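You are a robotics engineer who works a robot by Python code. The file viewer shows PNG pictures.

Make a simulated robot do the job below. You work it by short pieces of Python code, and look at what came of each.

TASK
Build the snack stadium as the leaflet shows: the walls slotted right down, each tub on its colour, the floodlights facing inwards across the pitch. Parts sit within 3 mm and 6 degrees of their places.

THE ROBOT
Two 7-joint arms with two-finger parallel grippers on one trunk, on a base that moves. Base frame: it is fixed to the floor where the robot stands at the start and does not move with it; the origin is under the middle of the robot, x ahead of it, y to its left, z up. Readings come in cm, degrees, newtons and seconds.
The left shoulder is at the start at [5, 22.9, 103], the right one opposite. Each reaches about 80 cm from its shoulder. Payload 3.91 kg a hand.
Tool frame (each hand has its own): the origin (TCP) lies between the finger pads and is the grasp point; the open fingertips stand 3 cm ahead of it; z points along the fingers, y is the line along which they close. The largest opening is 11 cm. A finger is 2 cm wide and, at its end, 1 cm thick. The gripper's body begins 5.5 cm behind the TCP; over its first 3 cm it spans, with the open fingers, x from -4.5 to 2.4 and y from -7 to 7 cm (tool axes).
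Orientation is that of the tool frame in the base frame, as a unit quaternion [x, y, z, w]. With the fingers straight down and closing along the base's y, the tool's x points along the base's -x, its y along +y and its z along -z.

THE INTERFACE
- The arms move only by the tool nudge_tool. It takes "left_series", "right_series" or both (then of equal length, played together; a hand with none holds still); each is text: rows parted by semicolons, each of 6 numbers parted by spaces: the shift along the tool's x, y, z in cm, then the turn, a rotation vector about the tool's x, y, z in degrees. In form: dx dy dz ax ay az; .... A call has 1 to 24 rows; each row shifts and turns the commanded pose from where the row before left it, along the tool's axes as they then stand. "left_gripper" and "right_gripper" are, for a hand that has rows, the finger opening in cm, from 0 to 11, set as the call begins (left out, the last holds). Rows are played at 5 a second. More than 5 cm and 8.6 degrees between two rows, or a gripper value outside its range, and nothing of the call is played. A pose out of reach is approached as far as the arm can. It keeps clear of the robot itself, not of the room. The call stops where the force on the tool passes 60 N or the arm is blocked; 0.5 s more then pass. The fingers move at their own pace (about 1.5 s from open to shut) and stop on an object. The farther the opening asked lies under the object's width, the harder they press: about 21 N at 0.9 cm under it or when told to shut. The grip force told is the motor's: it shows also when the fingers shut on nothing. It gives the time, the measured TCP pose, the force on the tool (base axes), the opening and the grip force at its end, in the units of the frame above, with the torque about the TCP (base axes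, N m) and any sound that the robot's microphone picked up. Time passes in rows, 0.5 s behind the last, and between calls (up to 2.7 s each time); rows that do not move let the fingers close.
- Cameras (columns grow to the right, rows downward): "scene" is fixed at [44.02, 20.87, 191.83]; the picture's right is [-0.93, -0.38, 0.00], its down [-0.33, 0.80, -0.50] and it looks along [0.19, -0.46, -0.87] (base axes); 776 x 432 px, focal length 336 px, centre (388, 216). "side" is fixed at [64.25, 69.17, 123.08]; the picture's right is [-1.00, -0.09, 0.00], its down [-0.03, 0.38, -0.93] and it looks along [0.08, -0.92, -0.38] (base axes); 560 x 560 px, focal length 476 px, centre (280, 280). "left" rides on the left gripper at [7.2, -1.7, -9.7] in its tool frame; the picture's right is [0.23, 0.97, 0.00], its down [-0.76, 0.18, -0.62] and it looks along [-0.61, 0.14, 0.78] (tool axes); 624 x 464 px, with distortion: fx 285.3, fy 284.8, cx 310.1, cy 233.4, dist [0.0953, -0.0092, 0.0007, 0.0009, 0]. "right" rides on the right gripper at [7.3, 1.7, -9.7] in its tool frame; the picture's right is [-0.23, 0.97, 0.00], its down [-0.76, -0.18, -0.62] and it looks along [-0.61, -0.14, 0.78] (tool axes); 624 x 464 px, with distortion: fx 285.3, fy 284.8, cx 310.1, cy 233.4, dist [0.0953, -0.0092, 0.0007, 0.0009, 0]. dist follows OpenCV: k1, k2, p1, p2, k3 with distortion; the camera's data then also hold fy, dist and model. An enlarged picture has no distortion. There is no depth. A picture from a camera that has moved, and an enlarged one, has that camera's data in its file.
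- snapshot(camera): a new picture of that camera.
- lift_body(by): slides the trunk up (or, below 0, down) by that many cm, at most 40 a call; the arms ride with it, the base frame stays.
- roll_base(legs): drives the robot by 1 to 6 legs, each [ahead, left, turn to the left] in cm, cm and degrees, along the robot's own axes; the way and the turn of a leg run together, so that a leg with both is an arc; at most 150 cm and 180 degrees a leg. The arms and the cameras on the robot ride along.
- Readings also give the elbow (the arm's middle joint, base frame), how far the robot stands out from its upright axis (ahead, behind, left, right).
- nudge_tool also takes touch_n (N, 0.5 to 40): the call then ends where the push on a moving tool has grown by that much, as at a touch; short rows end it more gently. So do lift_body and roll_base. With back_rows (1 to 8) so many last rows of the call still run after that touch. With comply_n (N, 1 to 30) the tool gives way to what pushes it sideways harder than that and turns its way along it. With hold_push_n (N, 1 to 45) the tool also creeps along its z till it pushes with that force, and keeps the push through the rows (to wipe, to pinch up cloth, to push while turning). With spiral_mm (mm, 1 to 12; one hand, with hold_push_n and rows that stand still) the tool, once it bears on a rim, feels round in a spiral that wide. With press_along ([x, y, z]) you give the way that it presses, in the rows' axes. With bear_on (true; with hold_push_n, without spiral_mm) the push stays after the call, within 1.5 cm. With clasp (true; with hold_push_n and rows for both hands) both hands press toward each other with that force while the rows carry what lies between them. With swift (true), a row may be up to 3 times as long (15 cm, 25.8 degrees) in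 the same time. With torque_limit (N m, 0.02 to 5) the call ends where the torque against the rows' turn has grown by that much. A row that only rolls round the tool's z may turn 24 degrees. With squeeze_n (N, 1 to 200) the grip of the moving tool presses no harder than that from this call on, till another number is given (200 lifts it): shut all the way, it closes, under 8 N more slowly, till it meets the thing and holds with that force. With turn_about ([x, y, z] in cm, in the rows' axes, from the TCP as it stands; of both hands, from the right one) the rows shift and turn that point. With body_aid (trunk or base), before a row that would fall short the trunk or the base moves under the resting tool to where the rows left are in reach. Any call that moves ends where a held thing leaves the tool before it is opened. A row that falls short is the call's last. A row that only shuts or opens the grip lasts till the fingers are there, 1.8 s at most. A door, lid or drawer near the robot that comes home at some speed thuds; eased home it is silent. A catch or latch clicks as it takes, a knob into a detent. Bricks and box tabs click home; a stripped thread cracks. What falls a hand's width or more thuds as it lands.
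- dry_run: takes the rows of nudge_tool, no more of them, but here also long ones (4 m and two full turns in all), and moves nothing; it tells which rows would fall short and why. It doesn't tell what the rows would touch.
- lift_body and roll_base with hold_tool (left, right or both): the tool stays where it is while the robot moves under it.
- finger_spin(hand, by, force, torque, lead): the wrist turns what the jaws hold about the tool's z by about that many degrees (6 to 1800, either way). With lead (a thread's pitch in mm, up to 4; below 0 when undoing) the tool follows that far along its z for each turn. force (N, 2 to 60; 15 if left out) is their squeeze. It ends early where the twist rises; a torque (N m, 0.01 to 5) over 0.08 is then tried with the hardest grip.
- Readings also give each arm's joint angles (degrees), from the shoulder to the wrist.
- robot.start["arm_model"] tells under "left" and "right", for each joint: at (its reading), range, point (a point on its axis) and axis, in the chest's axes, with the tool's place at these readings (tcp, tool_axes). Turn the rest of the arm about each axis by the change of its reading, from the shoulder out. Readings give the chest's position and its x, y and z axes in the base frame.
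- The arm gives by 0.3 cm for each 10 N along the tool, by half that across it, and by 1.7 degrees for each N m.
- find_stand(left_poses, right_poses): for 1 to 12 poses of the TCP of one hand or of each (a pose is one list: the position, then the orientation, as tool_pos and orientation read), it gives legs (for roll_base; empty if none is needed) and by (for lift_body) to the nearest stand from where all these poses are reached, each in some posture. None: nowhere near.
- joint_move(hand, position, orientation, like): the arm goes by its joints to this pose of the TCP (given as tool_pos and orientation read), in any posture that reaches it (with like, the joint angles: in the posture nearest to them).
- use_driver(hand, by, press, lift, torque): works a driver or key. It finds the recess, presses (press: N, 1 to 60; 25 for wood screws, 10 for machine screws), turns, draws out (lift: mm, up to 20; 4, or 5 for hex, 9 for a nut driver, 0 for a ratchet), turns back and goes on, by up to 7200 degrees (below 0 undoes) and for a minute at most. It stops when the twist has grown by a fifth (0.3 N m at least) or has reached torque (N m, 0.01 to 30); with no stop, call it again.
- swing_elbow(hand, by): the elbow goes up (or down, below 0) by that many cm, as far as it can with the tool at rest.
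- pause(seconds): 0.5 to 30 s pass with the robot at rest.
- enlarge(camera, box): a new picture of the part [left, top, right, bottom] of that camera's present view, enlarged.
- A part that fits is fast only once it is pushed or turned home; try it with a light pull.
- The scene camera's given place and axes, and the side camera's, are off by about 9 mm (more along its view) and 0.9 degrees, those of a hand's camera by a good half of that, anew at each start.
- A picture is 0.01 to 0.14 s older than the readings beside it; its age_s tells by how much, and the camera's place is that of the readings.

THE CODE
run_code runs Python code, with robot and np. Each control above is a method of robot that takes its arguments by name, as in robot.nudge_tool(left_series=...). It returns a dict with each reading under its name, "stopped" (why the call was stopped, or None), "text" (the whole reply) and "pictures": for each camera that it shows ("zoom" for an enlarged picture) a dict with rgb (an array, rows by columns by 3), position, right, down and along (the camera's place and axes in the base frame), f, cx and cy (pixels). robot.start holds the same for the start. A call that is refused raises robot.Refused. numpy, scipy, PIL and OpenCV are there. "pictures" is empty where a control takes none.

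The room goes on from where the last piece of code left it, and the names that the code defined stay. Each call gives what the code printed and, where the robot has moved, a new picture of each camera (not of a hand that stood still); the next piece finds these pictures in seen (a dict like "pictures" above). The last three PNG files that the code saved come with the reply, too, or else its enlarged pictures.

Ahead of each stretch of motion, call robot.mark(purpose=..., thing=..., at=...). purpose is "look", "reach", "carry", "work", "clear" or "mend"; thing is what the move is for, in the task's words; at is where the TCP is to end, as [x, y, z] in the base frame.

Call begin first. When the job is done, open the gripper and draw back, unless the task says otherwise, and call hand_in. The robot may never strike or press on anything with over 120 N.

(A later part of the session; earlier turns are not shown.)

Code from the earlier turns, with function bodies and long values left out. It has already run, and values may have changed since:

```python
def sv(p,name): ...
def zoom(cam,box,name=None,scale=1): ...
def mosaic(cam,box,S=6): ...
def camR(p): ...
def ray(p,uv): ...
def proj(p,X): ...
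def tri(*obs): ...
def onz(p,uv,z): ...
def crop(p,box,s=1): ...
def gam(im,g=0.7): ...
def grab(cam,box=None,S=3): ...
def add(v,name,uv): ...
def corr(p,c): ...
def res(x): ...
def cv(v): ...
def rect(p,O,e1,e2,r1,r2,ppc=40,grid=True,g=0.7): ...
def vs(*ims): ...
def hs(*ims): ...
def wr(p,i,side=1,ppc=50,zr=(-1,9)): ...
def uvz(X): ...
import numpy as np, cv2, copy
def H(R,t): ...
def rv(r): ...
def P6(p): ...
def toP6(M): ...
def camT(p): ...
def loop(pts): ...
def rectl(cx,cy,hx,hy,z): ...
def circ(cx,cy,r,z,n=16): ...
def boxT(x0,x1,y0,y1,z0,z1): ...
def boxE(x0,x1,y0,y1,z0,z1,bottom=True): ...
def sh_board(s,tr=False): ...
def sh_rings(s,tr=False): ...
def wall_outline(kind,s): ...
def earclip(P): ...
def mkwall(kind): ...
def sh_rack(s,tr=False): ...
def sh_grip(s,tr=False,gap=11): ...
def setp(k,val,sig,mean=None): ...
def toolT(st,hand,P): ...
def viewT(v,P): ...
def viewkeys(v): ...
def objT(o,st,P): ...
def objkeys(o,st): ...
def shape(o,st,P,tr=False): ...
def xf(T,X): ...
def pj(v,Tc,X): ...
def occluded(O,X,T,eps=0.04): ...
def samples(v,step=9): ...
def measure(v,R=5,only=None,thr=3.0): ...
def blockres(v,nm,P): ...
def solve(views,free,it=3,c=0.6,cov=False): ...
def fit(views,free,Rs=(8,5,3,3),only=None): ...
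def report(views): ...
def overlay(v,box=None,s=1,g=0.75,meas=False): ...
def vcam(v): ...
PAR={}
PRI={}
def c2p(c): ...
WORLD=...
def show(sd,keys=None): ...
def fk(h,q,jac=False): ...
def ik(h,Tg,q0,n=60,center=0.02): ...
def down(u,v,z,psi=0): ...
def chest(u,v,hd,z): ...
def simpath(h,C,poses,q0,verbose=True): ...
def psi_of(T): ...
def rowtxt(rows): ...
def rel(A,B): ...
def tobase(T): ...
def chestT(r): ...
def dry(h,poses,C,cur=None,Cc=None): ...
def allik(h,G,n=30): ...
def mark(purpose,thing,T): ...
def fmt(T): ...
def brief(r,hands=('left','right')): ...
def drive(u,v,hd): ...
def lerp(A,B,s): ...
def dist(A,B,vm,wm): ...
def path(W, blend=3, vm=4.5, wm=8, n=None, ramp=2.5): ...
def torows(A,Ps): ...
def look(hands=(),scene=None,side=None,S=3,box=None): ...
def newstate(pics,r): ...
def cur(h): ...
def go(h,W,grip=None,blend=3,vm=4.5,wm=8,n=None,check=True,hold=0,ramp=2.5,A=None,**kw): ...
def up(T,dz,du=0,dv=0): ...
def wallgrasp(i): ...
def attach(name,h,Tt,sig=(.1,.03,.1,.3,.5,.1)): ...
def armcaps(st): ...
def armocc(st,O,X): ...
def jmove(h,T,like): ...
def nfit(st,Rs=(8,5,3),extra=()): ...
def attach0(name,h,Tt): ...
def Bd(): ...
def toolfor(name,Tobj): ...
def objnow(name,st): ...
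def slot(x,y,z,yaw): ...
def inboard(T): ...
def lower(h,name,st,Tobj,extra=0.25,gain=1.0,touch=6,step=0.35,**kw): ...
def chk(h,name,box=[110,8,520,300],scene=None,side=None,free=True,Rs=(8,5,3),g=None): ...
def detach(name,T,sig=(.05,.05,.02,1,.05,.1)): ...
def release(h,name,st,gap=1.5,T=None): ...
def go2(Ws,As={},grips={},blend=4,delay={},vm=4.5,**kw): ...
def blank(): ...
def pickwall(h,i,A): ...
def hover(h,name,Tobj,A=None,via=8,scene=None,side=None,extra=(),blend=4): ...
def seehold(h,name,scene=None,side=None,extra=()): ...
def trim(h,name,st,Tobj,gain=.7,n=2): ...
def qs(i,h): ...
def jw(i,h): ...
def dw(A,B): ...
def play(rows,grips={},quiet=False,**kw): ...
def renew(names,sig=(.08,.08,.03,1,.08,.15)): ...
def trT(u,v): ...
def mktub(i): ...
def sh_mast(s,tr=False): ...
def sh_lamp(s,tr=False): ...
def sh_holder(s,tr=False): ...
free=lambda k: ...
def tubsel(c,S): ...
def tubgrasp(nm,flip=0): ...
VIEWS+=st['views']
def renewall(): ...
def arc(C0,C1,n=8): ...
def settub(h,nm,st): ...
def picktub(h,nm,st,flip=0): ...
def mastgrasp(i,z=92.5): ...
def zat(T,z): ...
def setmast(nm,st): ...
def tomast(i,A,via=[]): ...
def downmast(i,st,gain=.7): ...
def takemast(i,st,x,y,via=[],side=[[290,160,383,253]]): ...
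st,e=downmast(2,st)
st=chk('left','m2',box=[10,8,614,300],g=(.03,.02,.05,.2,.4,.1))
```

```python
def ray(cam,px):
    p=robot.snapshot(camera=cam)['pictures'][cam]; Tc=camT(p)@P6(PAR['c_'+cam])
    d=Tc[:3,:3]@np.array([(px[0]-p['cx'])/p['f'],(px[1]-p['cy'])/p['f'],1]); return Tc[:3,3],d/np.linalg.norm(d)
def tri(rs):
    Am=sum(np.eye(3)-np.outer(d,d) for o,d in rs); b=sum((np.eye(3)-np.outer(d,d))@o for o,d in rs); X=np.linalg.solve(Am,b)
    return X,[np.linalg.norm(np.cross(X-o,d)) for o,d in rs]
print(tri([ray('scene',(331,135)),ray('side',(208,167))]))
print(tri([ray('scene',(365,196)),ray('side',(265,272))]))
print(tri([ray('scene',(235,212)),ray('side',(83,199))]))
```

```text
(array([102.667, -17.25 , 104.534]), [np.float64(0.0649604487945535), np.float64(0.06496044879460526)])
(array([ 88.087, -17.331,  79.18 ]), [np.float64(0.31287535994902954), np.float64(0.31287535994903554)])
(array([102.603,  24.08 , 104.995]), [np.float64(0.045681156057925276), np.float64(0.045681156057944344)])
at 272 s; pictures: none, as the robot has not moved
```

```python
A=toolT(st,'left',PAR); mark('clear','mast',zat(A,101))
setmast('m2',st)
st=tomast(1,A)
nfit(st,(8,5,3)); report(st['views']); print(PAR['n_left_%d'%st['id']])
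T=toolT(st,'left',PAR); print(fmt(T),fmt(mastgrasp(1)))
assert np.linalg.norm((T-mastgrasp(1))[:2,3])<.6
st,e=downmast(1,st); print(e)
```

```text
t 272.5 stopped None | chest [ 33.1  -70.11 113.1    0.     0.    -8.77]
  left [67.27 -83.55 93.00 | 0.02 -0.11 -0.45] F [0.2 0.7 0.2] M [-0.02  0.    0.  ] gap 3.24 0.0 q [ 88   2 -90  96  88 -90 102]
  >> left joints allow a turn about the tool's z of: [270.0, -70.0]
t 277.0 stopped None | chest [ 32.96 -70.06 113.05   0.     0.    -8.77]
  left [90.80 -28.68 98.83 | -0.13 0.10 0.01] F [ 1.  -0.5 -0.5] M [ 0.   -0.01 -0.02] gap 3.24 0.0 q [ 90  62 -80  66  86 -99  12]
  >> left joints allow a turn about the tool's z of: [180.0, -160.0]
  now [90.86 -28.69 98.85 | -0.17 0.09 0.06] err(tool) [ 0.111 -0.032  0.149  0.166  0.087  0.041] rows 20
left 73 rings:32/0.18 gripL:80/0.52 m0:98/0.50 l0:56/0.78 m1:70/0.39 l1:54/0.44 l2:35/0.35
side 73 board:2/0.79 holes:41/0.08 gripL:28/0.33 w1:2/0.49 w2:25/0.44 w4:1/0.22 w5:50/0.19 w6:20/0.13 blue:10/0.10 m0:88/0.17 l0:46/1.00 m1:87/0.19 l1:45/0.60 l2:40/0.96 l3:39/0.71
side 73 board:5/0.28 holes:52/0.09 w1:2/0.39 w2:61/0.52 w3:36/0.07 w4:3/0.18 w5:57/0.19 w6:59/0.12 w7:1/0.00 blue:30/0.16 yellow:9/0.31 purple:36/0.54 l0:2/0.02 l1:25/1.19 l2:34/1.04 m3:58/0.14 l3:38/0.57
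[-0.012  0.014  0.006 -0.072  0.058  0.005]
[90.87 -28.67 98.84 | -0.09 0.14 0.05] [90.97 -28.66 92.50 | 0.00 0.00 0.10]
t 278.7 stopped None | chest [ 32.97 -70.06 113.04  -0.     0.01  -8.77]
  left [90.98 -28.64 92.52 | -0.23 -0.03 0.14] F [ 0.6  0.3 -0.2] M [-0.01 -0.01  0.  ] gap 3.24 0.0 q [ 82  63 -81  66  86 -91  12]
  >> left joints allow a turn about the tool's z of: [180.0, -160.0]
  now [91.08 -28.60 92.53 | -0.16 -0.01 0.14] err(tool) [-0.137  0.066 -0.03   0.129 -0.054 -0.057] rows 7
left 74 rings:16/0.20 gripL:80/0.61 m0:156/0.25 l0:73/0.85 m1:138/0.65 l1:73/0.78 l2:45/0.73
side 74 board:2/0.83 holes:41/0.08 gripL:18/0.98 w1:1/0.51 w2:27/0.35 w4:1/0.21 w5:50/0.17 w6:19/0.14 blue:10/0.18 m0:89/0.22 l0:49/1.04 m1:62/0.19 l1:46/0.64 l2:41/0.97 l3:39/0.76
[ 0.05  -0.025  0.006 -0.072  0.102  0.05 ]
tool [91.03 -28.62 92.52 | -0.08 0.09 0.09] want [90.97 -28.66 92.50 | 0.00 0.00 0.10]
[-0.057  0.035 -0.024  0.085  0.091  0.007]
at 279 s; pictures: scene, left, side
```

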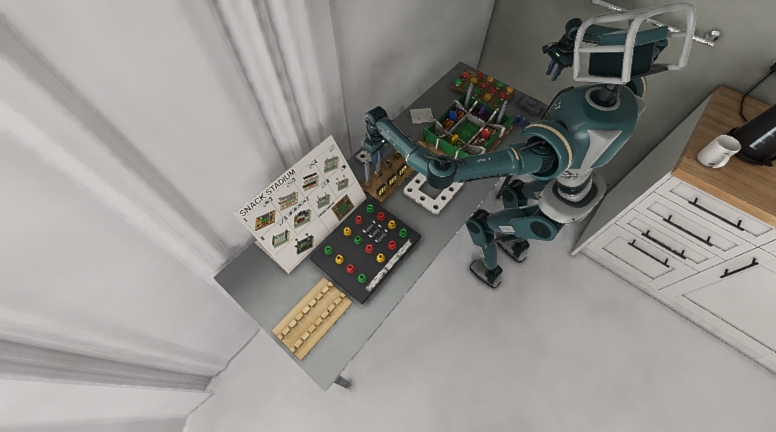

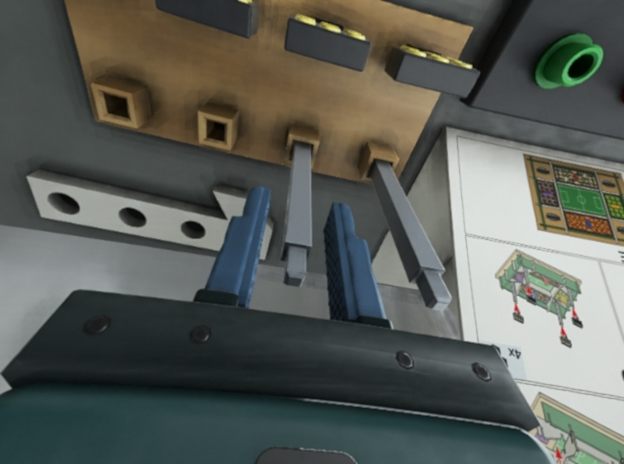

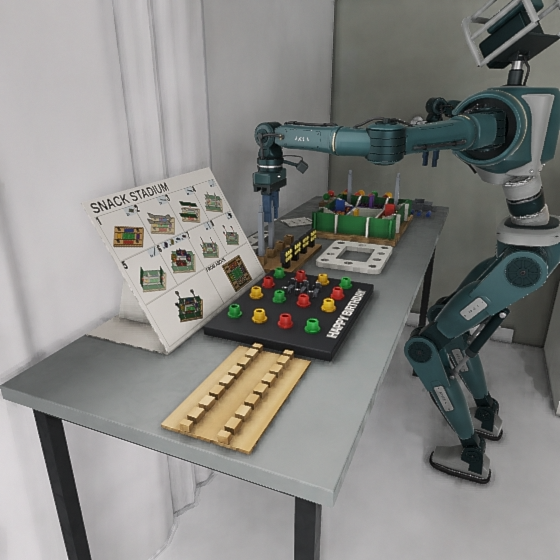

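```python
from PIL import Image
a=robot.enlarge(camera='left',box=[500,140,624,250])['pictures']['zoom']['rgb']
b=robot.enlarge(camera='left',box=[480,235,610,365])['pictures']['zoom']['rgb']
Image.fromarray(a[::-1,::-1]).resize((a.shape[1]*2,a.shape[0]*2),Image.LANCZOS).save('a.png')
Image.fromarray(b[::-1,::-1]).resize((b.shape[1]*2,b.shape[0]*2),Image.LANCZOS).save('b.png')
```

```text
at 279 s; pictures: a.png, b.png
```

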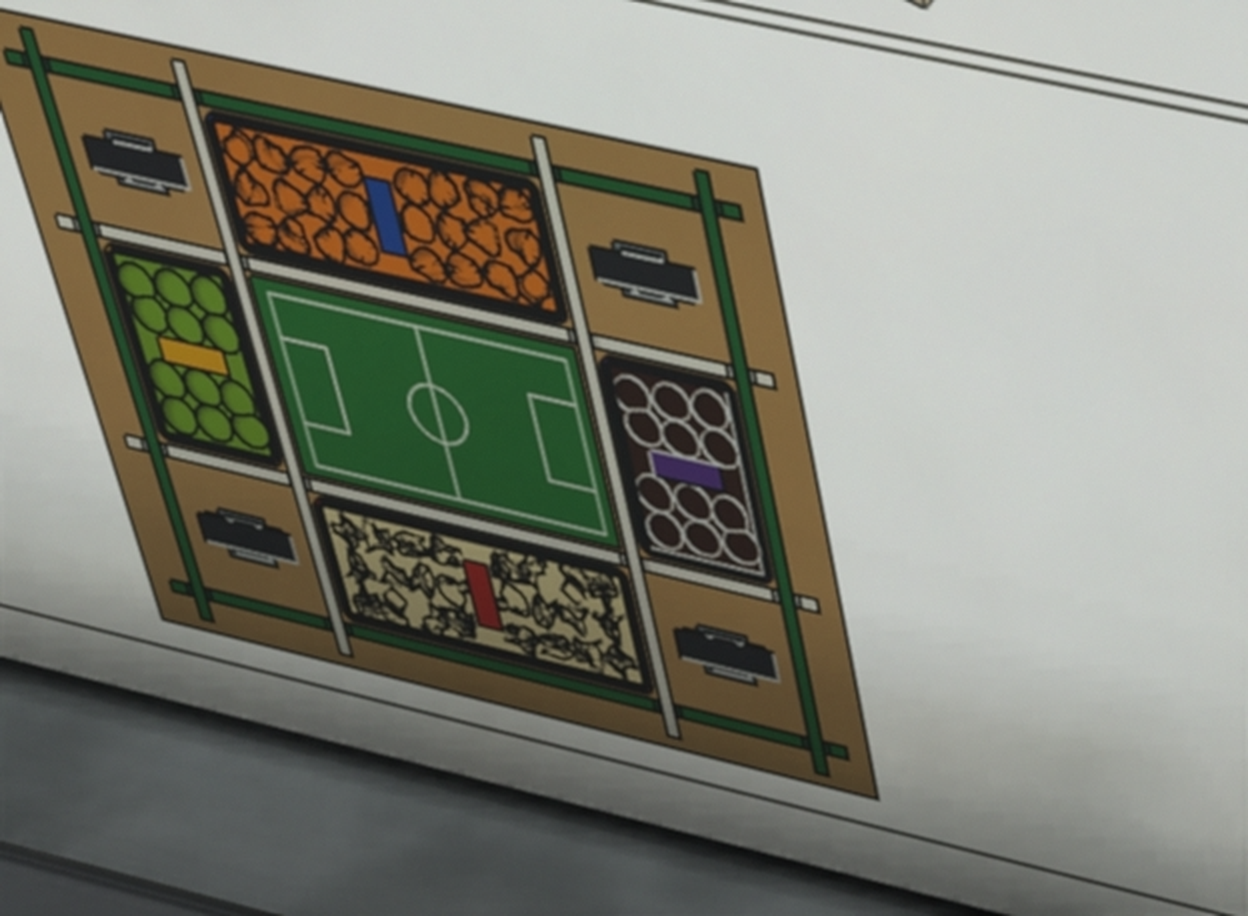

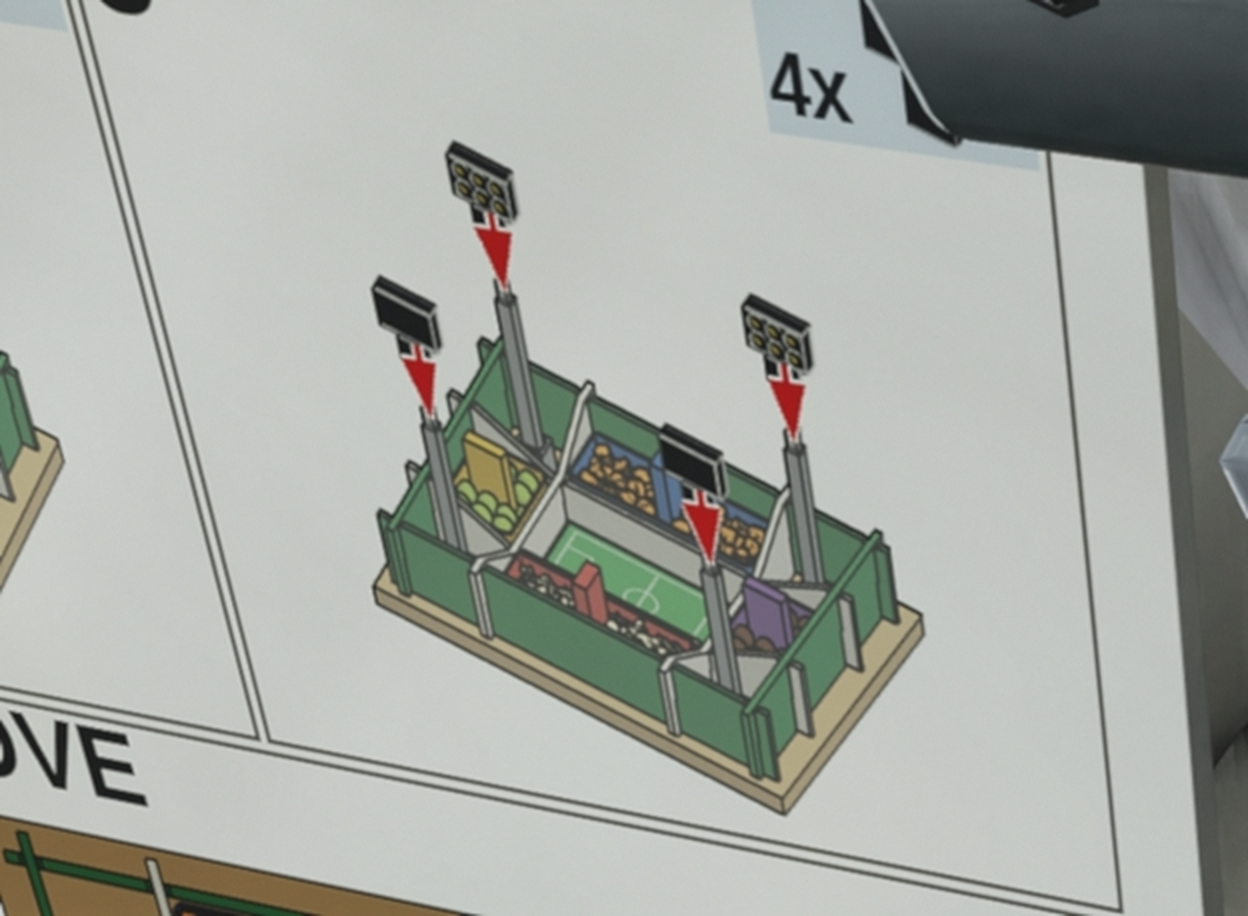

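```python
st=takemast(1,st,8.5,11.5,side=[[290,160,383,253]])
```

```text
t 279.5 stopped None | chest [ 32.96 -70.06 113.04   0.     0.    -8.77]
  left [90.97 -28.63 92.53 | -0.23 -0.03 0.14] F [ 0.1 -0.9  0.5] M [-0.02 -0.01 -0.02] gap 1.14 21.0 q [ 82  63 -81  66  86 -91  12]
  >> left joints allow a turn about the tool's z of: [180.0, -160.0]
h_m1_75 [  0.069   0.    -13.323   0.     -0.062   0.   ]
t 281.2 stopped None | chest [ 32.96 -70.06 113.09   0.     0.    -8.77]
  left [90.89 -28.78 95.79 | 0.02 -0.11 0.01] F [ 0.1 -0.4  0.3] M [-0.04  0.01 -0.01] gap 1.13 20.9 q [ 87  63 -82  66  87 -94  12]
  >> left joints allow a turn about the tool's z of: [180.0, -160.0]
t 284.8 stopped None | chest [ 33.1  -70.05 113.09   0.     0.    -8.77]
  left [84.31 -60.38 96.38 | 0.32 0.17 0.14] F [-0.  -0.2  0.4] M [ 0.01 -0.02 -0.02] gap 1.13 21.1 q [ 87  38 -82  94  88 -97  64]
  >> left joints allow a turn about the tool's z of: [230.0, -110.0]
  now [84.33 -60.31 96.43 | 0.20 0.18 0.15] err(tool) [-0.095  0.089  0.111 -0.206  0.226 -0.243] rows 16
left 75 board:87/0.45 holes:69/0.17 gripL:56/1.09 w1:130/0.24 w2:57/0.24 w4:53/0.38 w5:141/0.22 w6:165/0.22 blue:135/0.90 yellow:64/0.74 m0:7/0.25 m1:121/0.30 l1:30/0.24 l2:83/0.54 l3:84/0.67
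scene 75 board:13/0.28 w0:15/0.09 w3:19/0.13 w4:46/0.24 w6:36/0.17 w7:48/0.16 blue:15/0.31 purple:28/0.22 red:1/0.29 m2:40/0.11 m3:13/0.14 l3:4/0.12
side 75 board:5/0.26 holes:52/0.09 gripL:24/0.43 w1:2/0.10 w2:63/0.26 w3:36/0.06 w4:3/0.13 w5:48/0.23 w6:59/0.10 w7:1/0.01 blue:27/0.14 yellow:9/0.26 purple:36/0.45 l0:2/0.03 m1:57/0.13 l1:25/1.21 l2:34/1.02 m3:55/0.15 l3:37/0.53
h_m1_75 [  0.063   0.013 -13.342   0.039  -0.152  -0.008] n [-0.009 -0.015  0.002  0.089  0.001  0.025]
m1 in board [   8.537   11.607    3.468   -0.078   -0.317 -179.777]
at 285 s; pictures: scene, left, side, a.png
```

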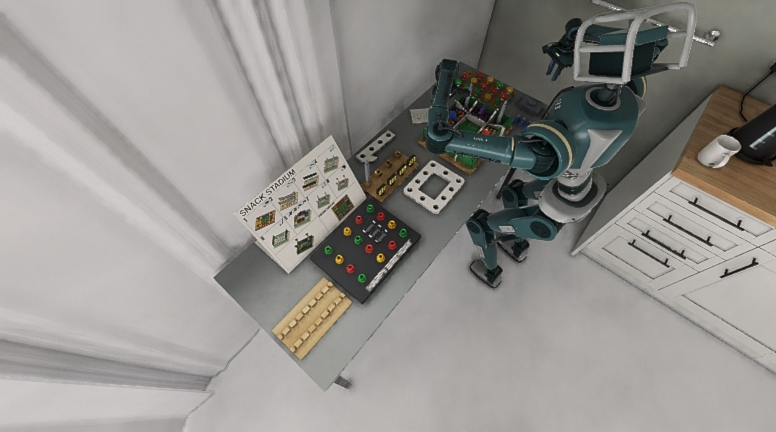

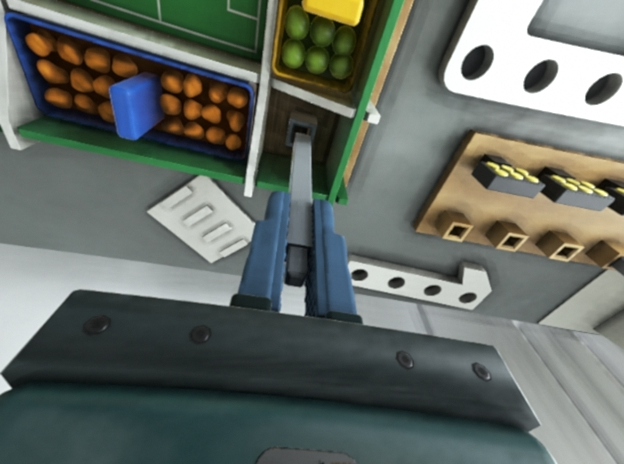

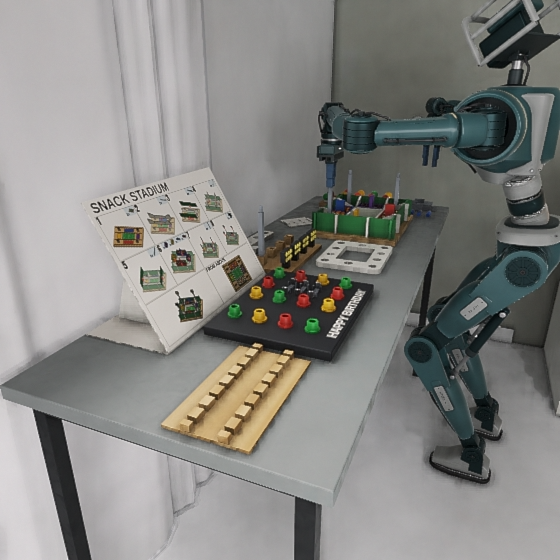

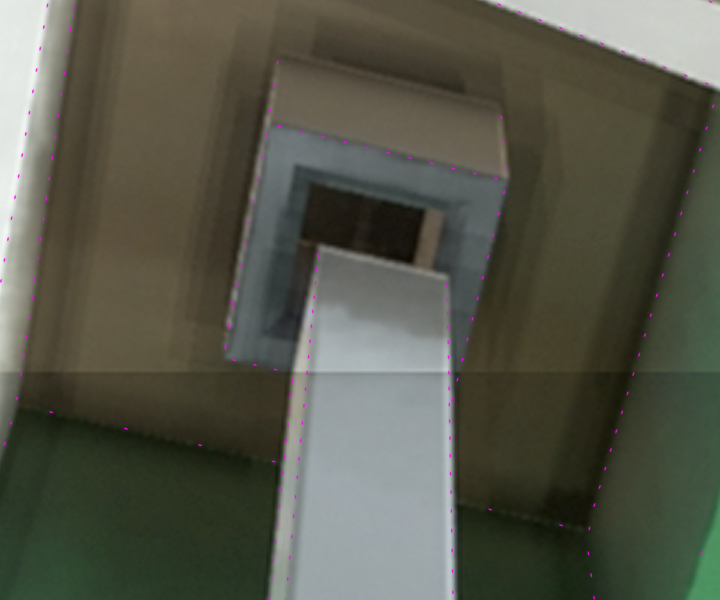

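```python
lower('left','m1',st,slot(8.5,11.51,0,180),gain=.5,step=.3,touch=5,extra=.35)
st=chk('left','m1',box=[10,8,614,300],g=(.03,.02,.05,.2,.4,.1)); blank()
```

```text
t 288.2 stopped stopped in row 13 (left hand): the force on the tool changed by as much as was asked; the commanded pose now lies on the row's line, as far along as the tool got | chest [ 33.09 -70.05 113.09   0.    -0.01  -8.77]
  left [84.28 -60.41 92.87 | 0.32 0.17 0.14] F [ 0.3 -0.  -0.5] M [-0.03  0.   -0.01] gap 1.13 21.0 q [ 84  38 -83  94  85 -93  64]
  >> left joints allow a turn about the tool's z of: [230.0, -110.0] / stopped in row 13 (left hand): the force on the tool changed by as much as was asked; the commanded pose now lies on the row's line, as far along as the tool got
left 76 board:87/0.47 holes:52/0.26 gripL:47/1.05 w1:140/0.24 w2:72/0.64 w4:2/1.55 w5:116/0.31 w6:177/0.20 blue:112/0.80 yellow:82/1.19 m1:97/0.33 l2:71/0.48 l3:107/0.71
h_m1_76 [  0.076   0.014 -13.362   0.056  -0.273  -0.012] n [ 0.02   0.024 -0.095  0.146  0.042  0.057]
m1 in board [   8.514   11.555   -0.005   -0.047   -0.427 -179.81 ]
at 288 s; pictures: scene, left, side
```

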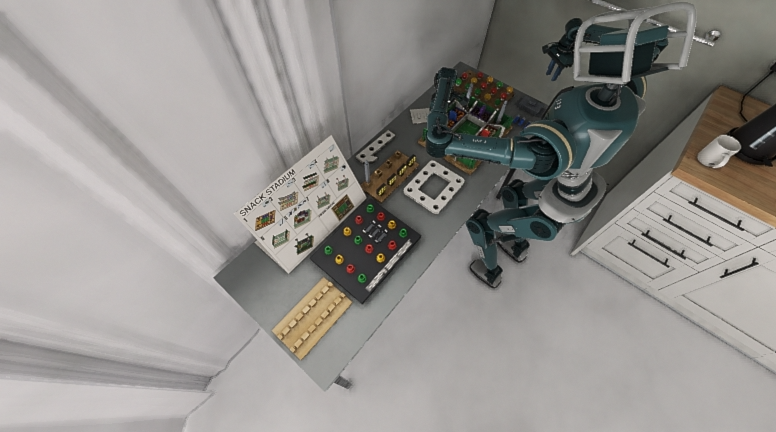

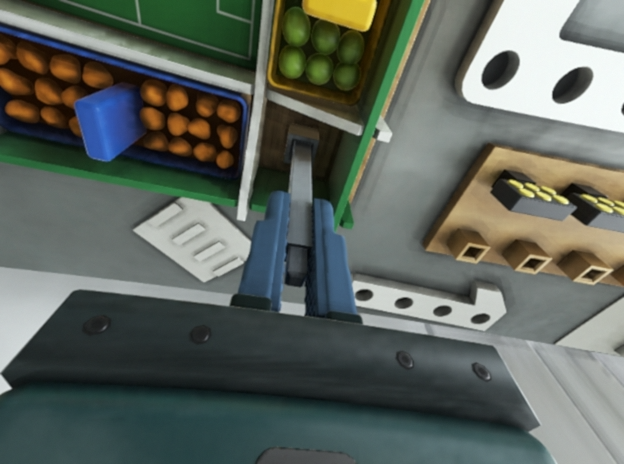

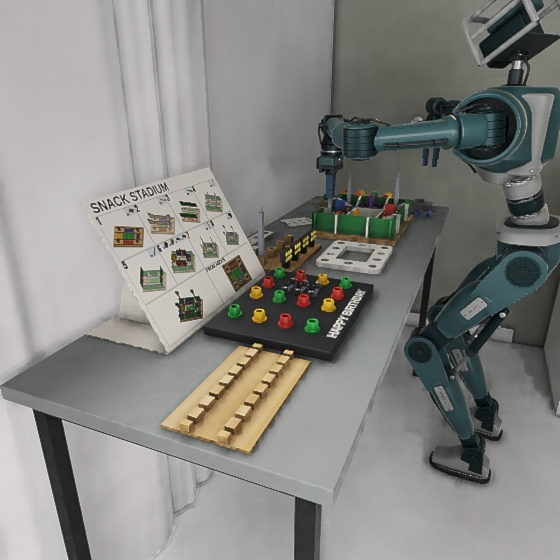

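```python
A=toolT(st,'left',PAR); mark('clear','mast',zat(A,101))
setmast('m1',st)
st=tomast(0,A)
nfit(st,(8,5,3),[WORLD['m1']['key']]); report(st['views']); print(PAR['n_left_%d'%st['id']]); print(inboard(P6(PAR[WORLD['m1']['key']])))
T=toolT(st,'left',PAR); print(fmt(T),fmt(mastgrasp(0)))
assert np.linalg.norm((T-mastgrasp(0))[:2,3])<.6
st,e=downmast(0,st); print(e)
```

```text
t 289.0 stopped None | chest [ 33.09 -70.05 113.09   0.     0.    -8.77]
  left [84.27 -60.40 92.86 | 0.32 0.17 0.14] F [-0.2 -1.1 -0.6] M [ 0.01  0.   -0.01] gap 3.24 0.1 q [ 84  38 -83  94  85 -93  64]
  >> left joints allow a turn about the tool's z of: [230.0, -110.0]
t 292.4 stopped None | chest [ 32.84 -70.05 113.17   0.     0.    -8.77]
  left [91.08 -22.18 99.04 | 0.13 -0.10 0.01] F [-0.1  0.7  0. ] M [ 0.01 -0.01 -0.04] gap 3.24 0.0 q [ 89  63 -77  54  83 -99   0]
  >> left joints allow a turn about the tool's z of: [170.0, -170.0]
  now [91.06 -22.16 99.01 | 0.11 -0.10 -0.01] err(tool) [-0.071  0.096 -0.014 -0.109 -0.103  0.115] rows 15
left 77 rings:48/0.18 gripL:75/0.76 m0:58/0.35 l0:54/0.66 l1:31/0.24
side 77 board:2/0.63 holes:41/0.08 gripL:27/0.60 w1:1/0.26 w2:26/0.25 w5:41/0.17 w6:20/0.10 blue:8/0.10 m0:93/0.12 l0:47/1.03 m1:62/0.10 l1:46/0.59 l2:41/0.92 l3:39/0.74
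side 77 board:5/0.19 holes:52/0.09 w1:2/0.01 w2:62/0.23 w3:36/0.06 w4:2/0.43 w5:48/0.21 w6:58/0.10 w7:1/0.00 blue:28/0.14 yellow:9/0.23 purple:36/0.58 l0:2/0.03 m1:61/0.10 l1:25/1.14 l2:34/1.06 m3:58/0.12 l3:37/0.50
[ 0.015 -0.027 -0.02   0.031  0.104 -0.002]
[  8.543  11.556   0.007   0.265   0.088 179.409]
[91.04 -22.19 99.03 | 0.08 0.00 -0.01] [90.98 -22.26 92.50 | 0.00 0.00 0.10]
t 294.1 stopped None | chest [ 32.85 -70.03 113.17   0.     0.    -8.77]
  left [90.92 -22.26 92.36 | 0.15 -0.21 0.01] F [0.9 0.6 0.8] M [-0.   -0.03  0.03] gap 3.24 0.1 q [ 80  64 -77  56  84 -91   1]
  >> left joints allow a turn about the tool's z of: [170.0, -170.0]
  now [90.97 -22.23 92.37 | 0.13 -0.22 0.06] err(tool) [ 0.031  0.007  0.127 -0.105 -0.218  0.01 ] rows 7
left 78 rings:32/0.37 gripL:79/0.73 m0:118/0.43 l0:90/0.72 l1:49/0.67
side 78 board:2/0.61 holes:41/0.08 gripL:21/2.56 w1:1/0.27 w2:25/0.25 w5:41/0.18 w6:20/0.09 blue:8/0.13 m0:63/0.21 l0:47/1.07 m1:62/0.11 l1:46/0.60 l2:41/0.97 l3:39/0.66
[ 0.05  -0.039 -0.087 -0.011  0.103 -0.008]
tool [90.92 -22.27 92.46 | 0.14 -0.11 0.06] want [90.98 -22.26 92.50 | 0.00 0.00 0.10]
[ 0.064 -0.012  0.04  -0.14  -0.115  0.036]
at 294 s; pictures: scene, left, side
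```

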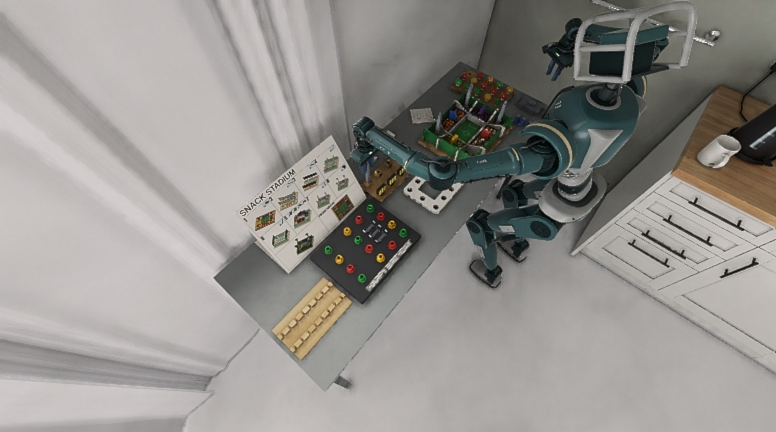

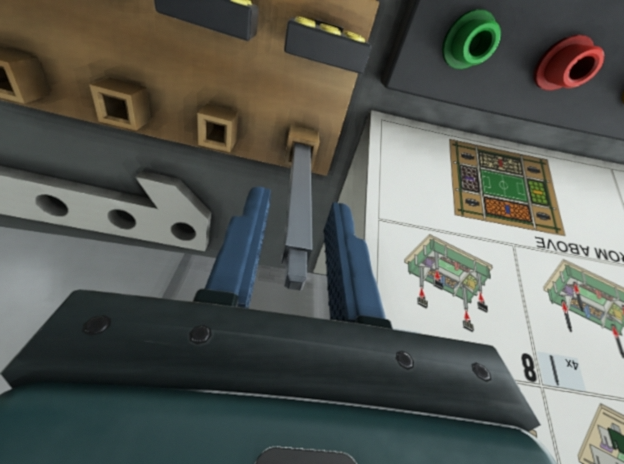

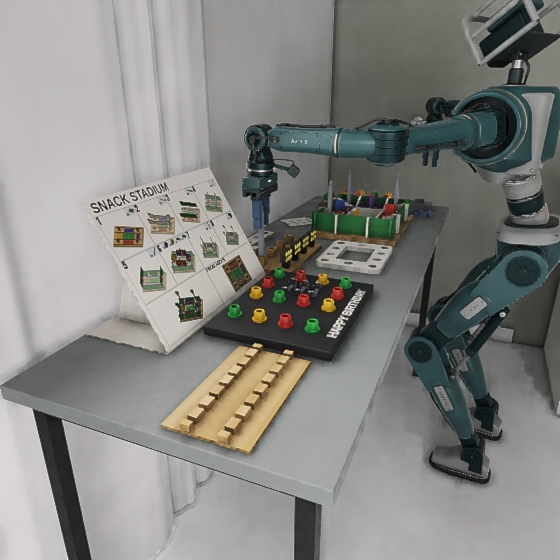

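```python
st=takemast(0,st,-8.5,11.5,side=[[330,160,423,253]])
```

```text
t 294.9 stopped None | chest [ 32.84 -70.05 113.17   0.     0.    -8.77]
  left [90.94 -22.29 92.35 | 0.15 -0.21 0.01] F [-0.5  0.4 -0.2] M [ 0.01  0.01 -0.01] gap 1.14 21.0 q [ 80  63 -77  56  84 -91   1]
  >> left joints allow a turn about the tool's z of: [170.0, -170.0]
h_m0_79 [ -0.01    0.    -13.252   0.     -0.245   0.   ]
t 296.7 stopped None | chest [ 33.1  -70.07 112.76   0.     0.    -8.77]
  left [90.86 -22.31 95.62 | 0.15 -0.21 0.01] F [0.6 0.4 0.9] M [0.02 0.05 0.03] gap 1.13 20.7 q [ 87  64 -81  56  86 -94   1]
  >> left joints allow a turn about the tool's z of: [170.0, -170.0]
t 300.9 stopped None | chest [ 33.09 -70.07 112.81   0.01   0.    -8.77]
  left [67.10 -60.44 96.67 | -0.19 -0.26 0.01] F [ 0.3 -1.  -1. ] M [ 0.03 -0.01 -0.02] gap 1.13 21.5 q [ 88  47 -82 132  93 -96  94]
  >> left joints allow a turn about the tool's z of: [260.0, -80.0]
  now [67.21 -60.48 96.64 | -0.31 -0.23 0.05] err(tool) [-0.078 -0.09  -0.17   0.294 -0.003 -0.15 ] rows 19
left 79 board:118/0.42 holes:155/0.11 gripL:48/1.09 w0:159/0.26 w1:112/0.32 w2:65/0.35 w3:118/0.21 w4:173/0.28 w5:28/0.07 w6:131/0.29 w7:1/0.35 blue:97/0.17 yellow:1/1.03 purple:51/0.82 red:57/1.61 m0:120/0.35 l0:9/0.40 l1:22/0.33 l2:26/0.31 m3:61/1.37 l3:33/0.48
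scene 79 board:5/0.38 w0:9/0.29 w1:5/0.27 w2:5/0.21 w3:11/0.16 w4:17/0.19 w5:59/0.14 w7:7/0.19 blue:14/0.51 red:9/0.58 m1:25/0.29 m2:9/0.09 m3:12/0.15 l3:4/0.19
side 79 board:11/0.17 holes:64/0.10 gripL:20/0.40 w0:45/0.24 w1:2/0.05 w2:52/0.19 w3:39/0.09 w4:7/0.20 w5:13/0.25 w6:59/0.05 w7:3/0.81 blue:28/0.20 yellow:9/0.25 purple:36/0.41 red:12/0.13 m0:53/0.24 m1:37/0.11 m2:22/0.32 m3:55/0.12
h_m0_79 [  0.009  -0.009 -13.197  -0.102  -0.117  -0.025] n [ 0.013  0.007 -0.096  0.046  0.021 -0.034]
m0 in board [  -8.435   11.356    3.922    0.238    0.109 -179.921]
at 301 s; pictures: scene, left, side, a.png
```

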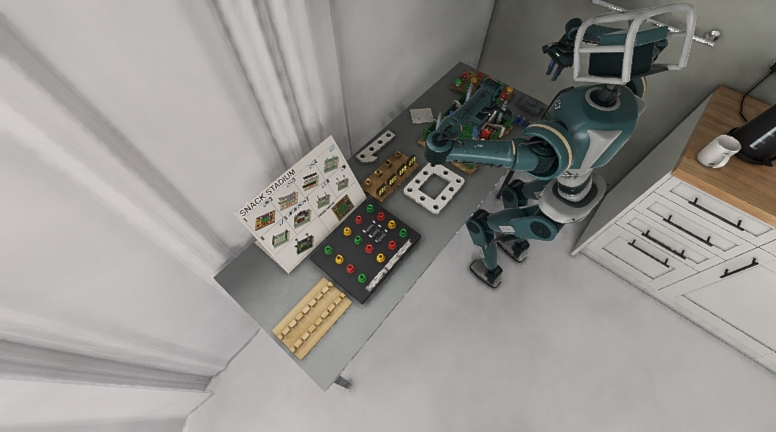

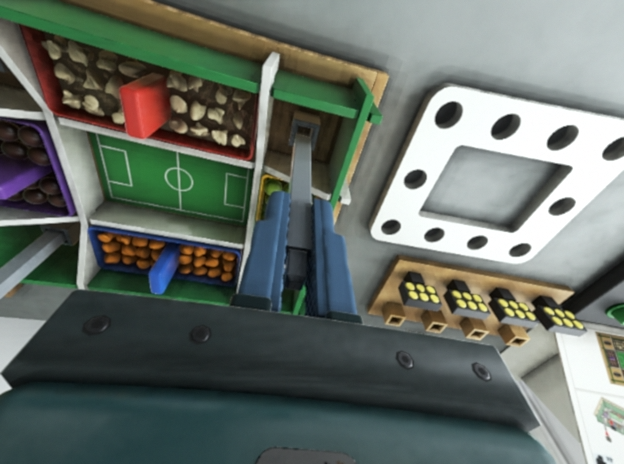

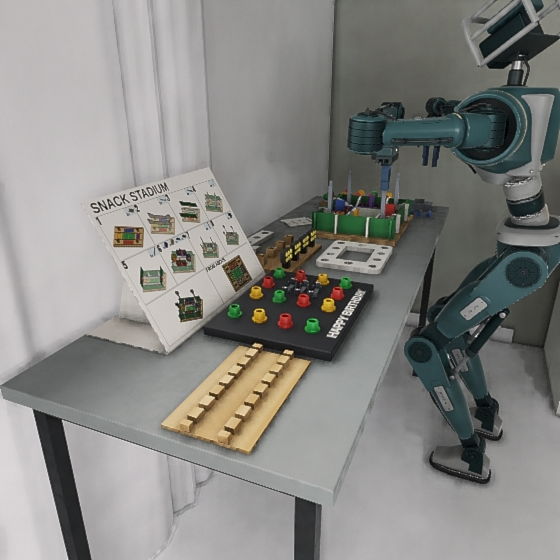

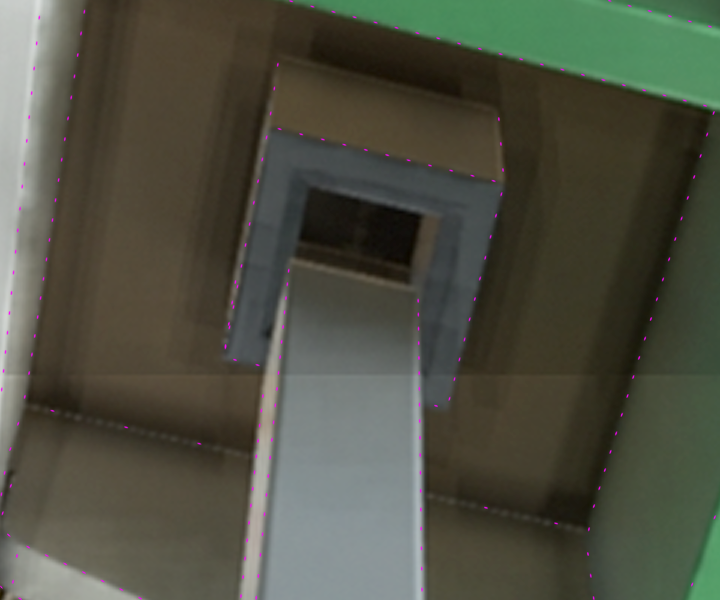

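```python
lower('left','m0',st,slot(-8.5,11.51,0,180),gain=.6,step=.3,touch=5,extra=.35)
st=chk('left','m0',box=[10,8,614,340],g=(.03,.02,.05,.2,.4,.1),side=[[330,160,423,253]]); blank()
```

```text
t 304.6 stopped stopped in row 15 (left hand): the force on the tool changed by as much as was asked; the commanded pose now lies on the row's line, as far along as the tool got | chest [ 33.09 -70.07 112.81   0.    -0.01  -8.77]
  left [67.19 -60.41 92.75 | -0.29 -0.39 0.01] F [ 0.4 -0.6  0.5] M [0.   0.   0.02] gap 1.13 21.6 q [ 83  48 -85 132  86 -92  93]
  >> left joints allow a turn about the tool's z of: [260.0, -80.0] / stopped in row 15 (left hand): the force on the tool changed by as much as was asked; the commanded pose now lies on the row's line, as far along as the tool got
left 80 board:108/0.30 holes:161/0.13 gripL:60/1.16 w0:167/0.29 w1:138/0.27 w2:71/0.51 w3:73/0.19 w4:128/0.39 w5:20/0.07 w6:124/0.27 blue:48/0.04 yellow:3/0.06 purple:30/1.26 red:48/1.61 m0:111/0.38 l0:34/0.86 l1:40/0.58 l2:38/0.44 m3:26/1.09 l3:39/0.54
side 80 board:11/0.17 holes:64/0.10 gripL:21/0.33 w0:44/0.25 w1:2/0.10 w2:53/0.20 w3:40/0.11 w4:7/0.30 w5:13/0.20 w6:57/0.07 w7:2/0.34 blue:28/0.21 yellow:9/0.23 purple:36/0.47 red:12/0.15 m0:31/0.29 m1:37/0.18 m2:22/0.34 m3:57/0.18
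h_m0_80 [  0.022  -0.005 -13.235  -0.042  -0.293  -0.039] n [ 0.057  0.058 -0.02   0.084  0.021 -0.011]
m0 in board [  -8.538   11.485   -0.014    0.29    -0.017 -179.936]
at 305 s; pictures: scene, left, side
```

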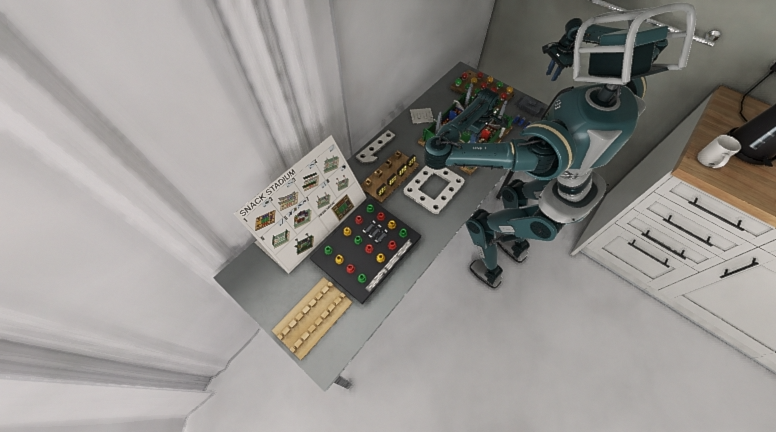

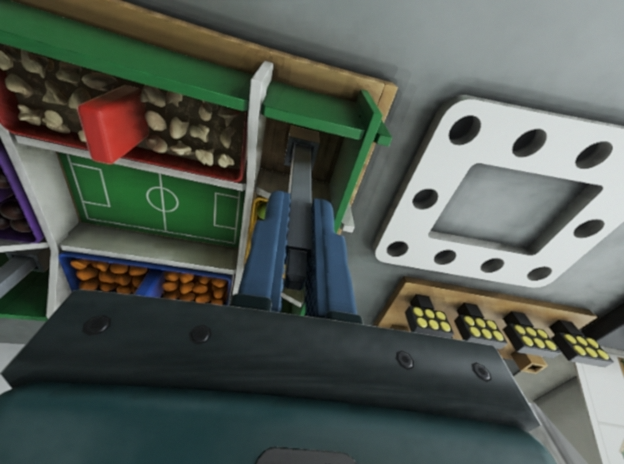

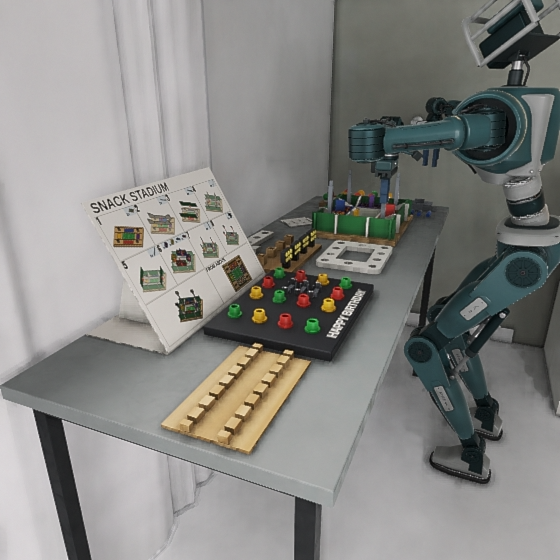

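```python
def lampgrasp(i,psi=0,z=84.6):
    p=PAR[WORLD['l%d'%i]['key']]; return down(p[0],p[1],z,psi)
A=toolT(st,'left',PAR); mark('clear','mast',zat(A,101))
T=objnow('m0',st); release('left','m0',st,gap=5.4,T=T); PRI[WORLD['m0']['key']][1][:]=[.06,.06,.03,1.5,1.5,2]
G=lampgrasp(3); Hl=zat(G,88.3); mark('reach','floodlight',G)
go('left',[zat(A,103),zat(Hl,96),Hl],A=A,blend=[3.5,4],vm=3.6,ramp=3.5)
st=look(('left',),side=[[245,175,338,268],[320,160,413,253]],box=[10,8,614,330])
mk=[WORLD['m%d'%i]['key'] for i in range(4)]
nfit(st,(8,5,3),mk); report(st['views']); print(PAR['n_left_%d'%st['id']])
for k in mk: print(k,inboard(P6(PAR[k])))
T=toolT(st,'left',PAR); print(fmt(T),fmt(G))
v=st['views'][0]; c=pj(v,viewT(v,PAR),np.array([G[0,3],G[1,3],82]))
overlay(v,[int(c[0]-250),int(c[1]-200),int(c[0]+450),int(c[1]+250)],1.6).save('a.png')
```

```text
t 305.6 stopped None | chest [ 33.09 -70.07 112.81   0.     0.    -8.77]
  left [67.18 -60.40 92.75 | -0.29 -0.39 0.01] F [-0.1 -0.3  0.6] M [-0.03  0.01 -0.03] gap 5.42 0.0 q [ 83  48 -85 132  86 -92  93]
  >> left joints allow a turn about the tool's z of: [260.0, -80.0]
t 309.1 stopped None | chest [ 33.09 -70.07 112.77   0.     0.    -8.77]
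  left [84.06 -41.50 88.19 | 0.11 0.02 0.01] F [-0.8  0.2 -0.4] M [ 0.02 -0.   -0.02] gap 5.42 0.1 q [ 78  65 -84  97  84 -85  41]
  >> left joints allow a turn about the tool's z of: [210.0, -130.0]
  now [84.10 -41.42 88.24 | 0.02 -0.01 0.03] err(tool) [-0.157  0.019  0.055 -0.021 -0.006 -0.028] rows 15
left 81 board:12/1.35 holes:126/0.37 gripL:128/0.94 w2:62/0.59 w5:72/0.25 w6:34/0.21 l0:123/0.75 l1:135/0.65 l2:115/0.52 l3:98/0.59
side 81 board:2/0.90 holes:41/0.08 gripL:9/0.60 w2:17/0.47 w5:24/0.18 w6:20/0.14 blue:8/0.10 l0:49/0.95 m1:44/0.13 l1:47/0.88 l2:39/1.04 l3:38/0.73
side 81 board:11/0.22 holes:64/0.11 w0:47/0.24 w1:2/0.22 w2:58/0.29 w3:38/0.11 w4:7/0.19 w5:23/0.18 w6:57/0.07 w7:3/0.99 blue:28/0.23 yellow:9/0.30 purple:36/0.60 red:12/0.17 m0:60/0.22 m1:46/0.13 m2:16/0.10 m3:34/0.07
[ 0.032  0.035 -0.     0.022  0.013  0.017]
p_m0_81 [ -8.511  11.486  -0.013   0.003   0.132 179.634]
p_m1_77 [  8.555  11.545  -0.004  -0.095  -0.059 179.503]
p_m2_73 [ -8.557 -11.522  -0.038  -0.056   0.18  179.451]
p_m3_69 [  8.454 -11.483   0.008   0.221   0.171 179.084]
[84.07 -41.38 88.25 | -0.00 0.01 0.01] [83.95 -41.44 84.60 | 0.00 0.00 0.00]
at 309 s; pictures: scene, left, side, a.png
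```

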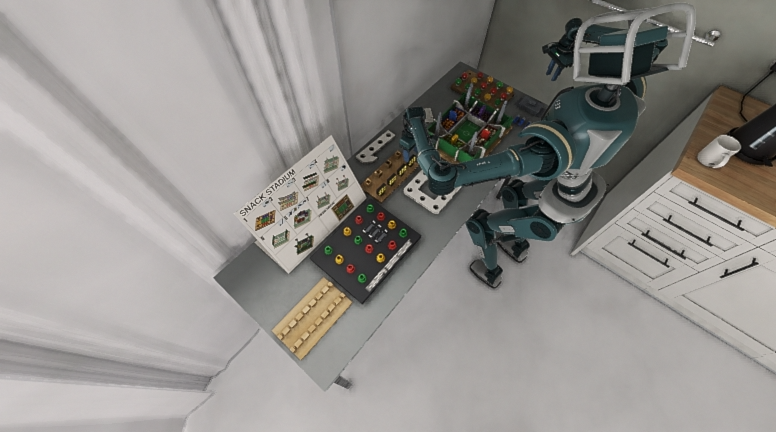

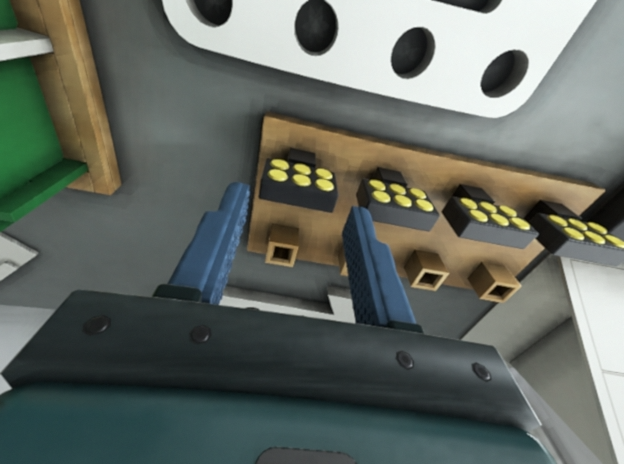

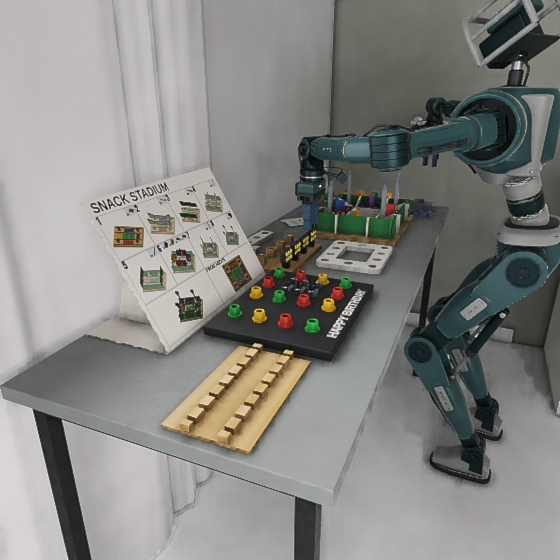

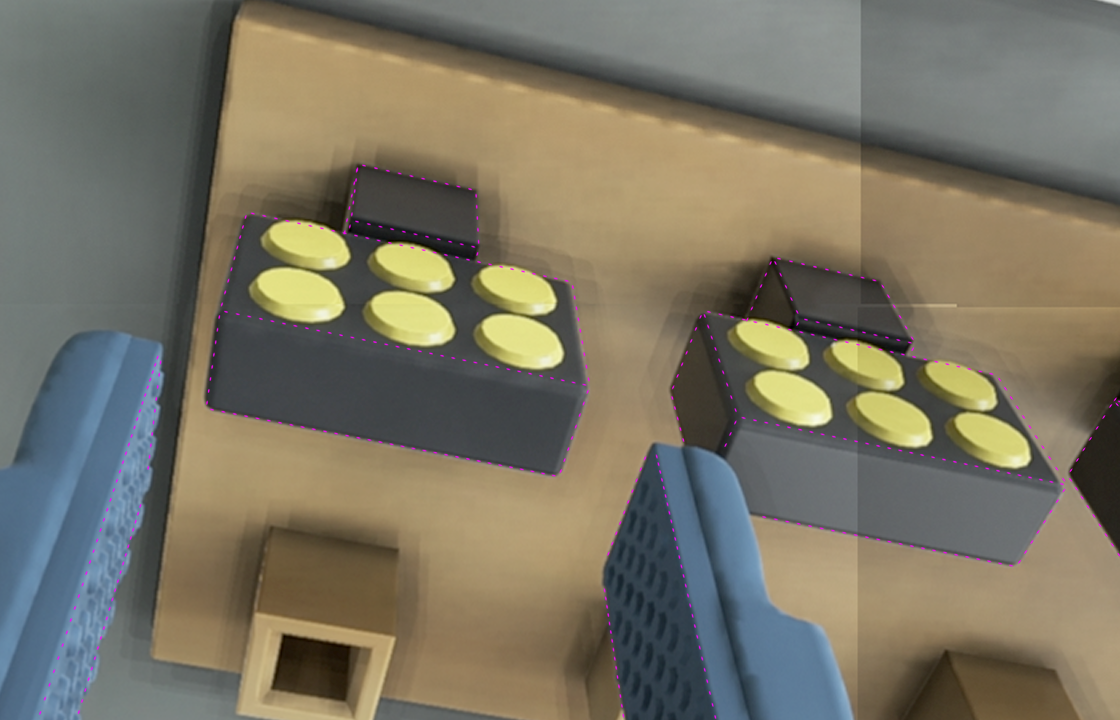

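```python
VIEWS.extend(st['views'])
def downlamp(i,st,psi=0,gain=.6):
    A=toolT(st,'left',PAR); G=lampgrasp(i,psi); dz=A[2,3]-G[2,3]; Hc=lerp(A,up(G,dz),gain)
    n=8; r=play({'left':torows(A,[up(Hc,-dz*(j+1)/n) for j in range(n)])},touch_n=4)
    st=look(('left',),side=[[245,175,338,268]],box=[10,8,614,330]); nfit(st); report(st['views']); print(PAR['n_left_%d'%st['id']])
    T=toolT(st,'left',PAR); print('tool',fmt(T),'want',fmt(G)); blank(); return st,rel(G,T)
st,e=downlamp(3,st); print(e)
```

```text
t 311.0 stopped None | chest [ 33.1  -70.06 112.77  -0.01  -0.    -8.77]
  left [83.87 -41.52 84.56 | 0.10 0.13 0.01] F [-0.7 -1.3 -0.2] M [ 0.01  0.01 -0.01] gap 5.42 0.0 q [ 74  64 -85  96  82 -81  41]
  >> left joints allow a turn about the tool's z of: [210.0, -130.0]
left 82 board:5/1.18 holes:159/0.50 gripL:120/0.90 w2:25/0.27 w5:41/0.81 l0:96/0.91 l1:161/0.80 l2:124/0.58 l3:125/0.63
side 82 board:1/0.13 holes:41/0.08 gripL:23/0.24 w2:10/0.54 w5:5/0.35 w6:19/0.14 blue:6/0.06 l0:49/0.95 m1:24/0.26 l1:47/0.87 l2:41/1.05 l3:25/0.54
[ 0.04   0.05  -0.122  0.08   0.11  -0.014]
tool [83.96 -41.46 84.68 | -0.05 0.11 -0.02] want [83.95 -41.44 84.60 | 0.00 0.00 0.00]
[-0.011 -0.019 -0.077  0.052  0.107  0.021]
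at 311 s; pictures: scene, left, side
```

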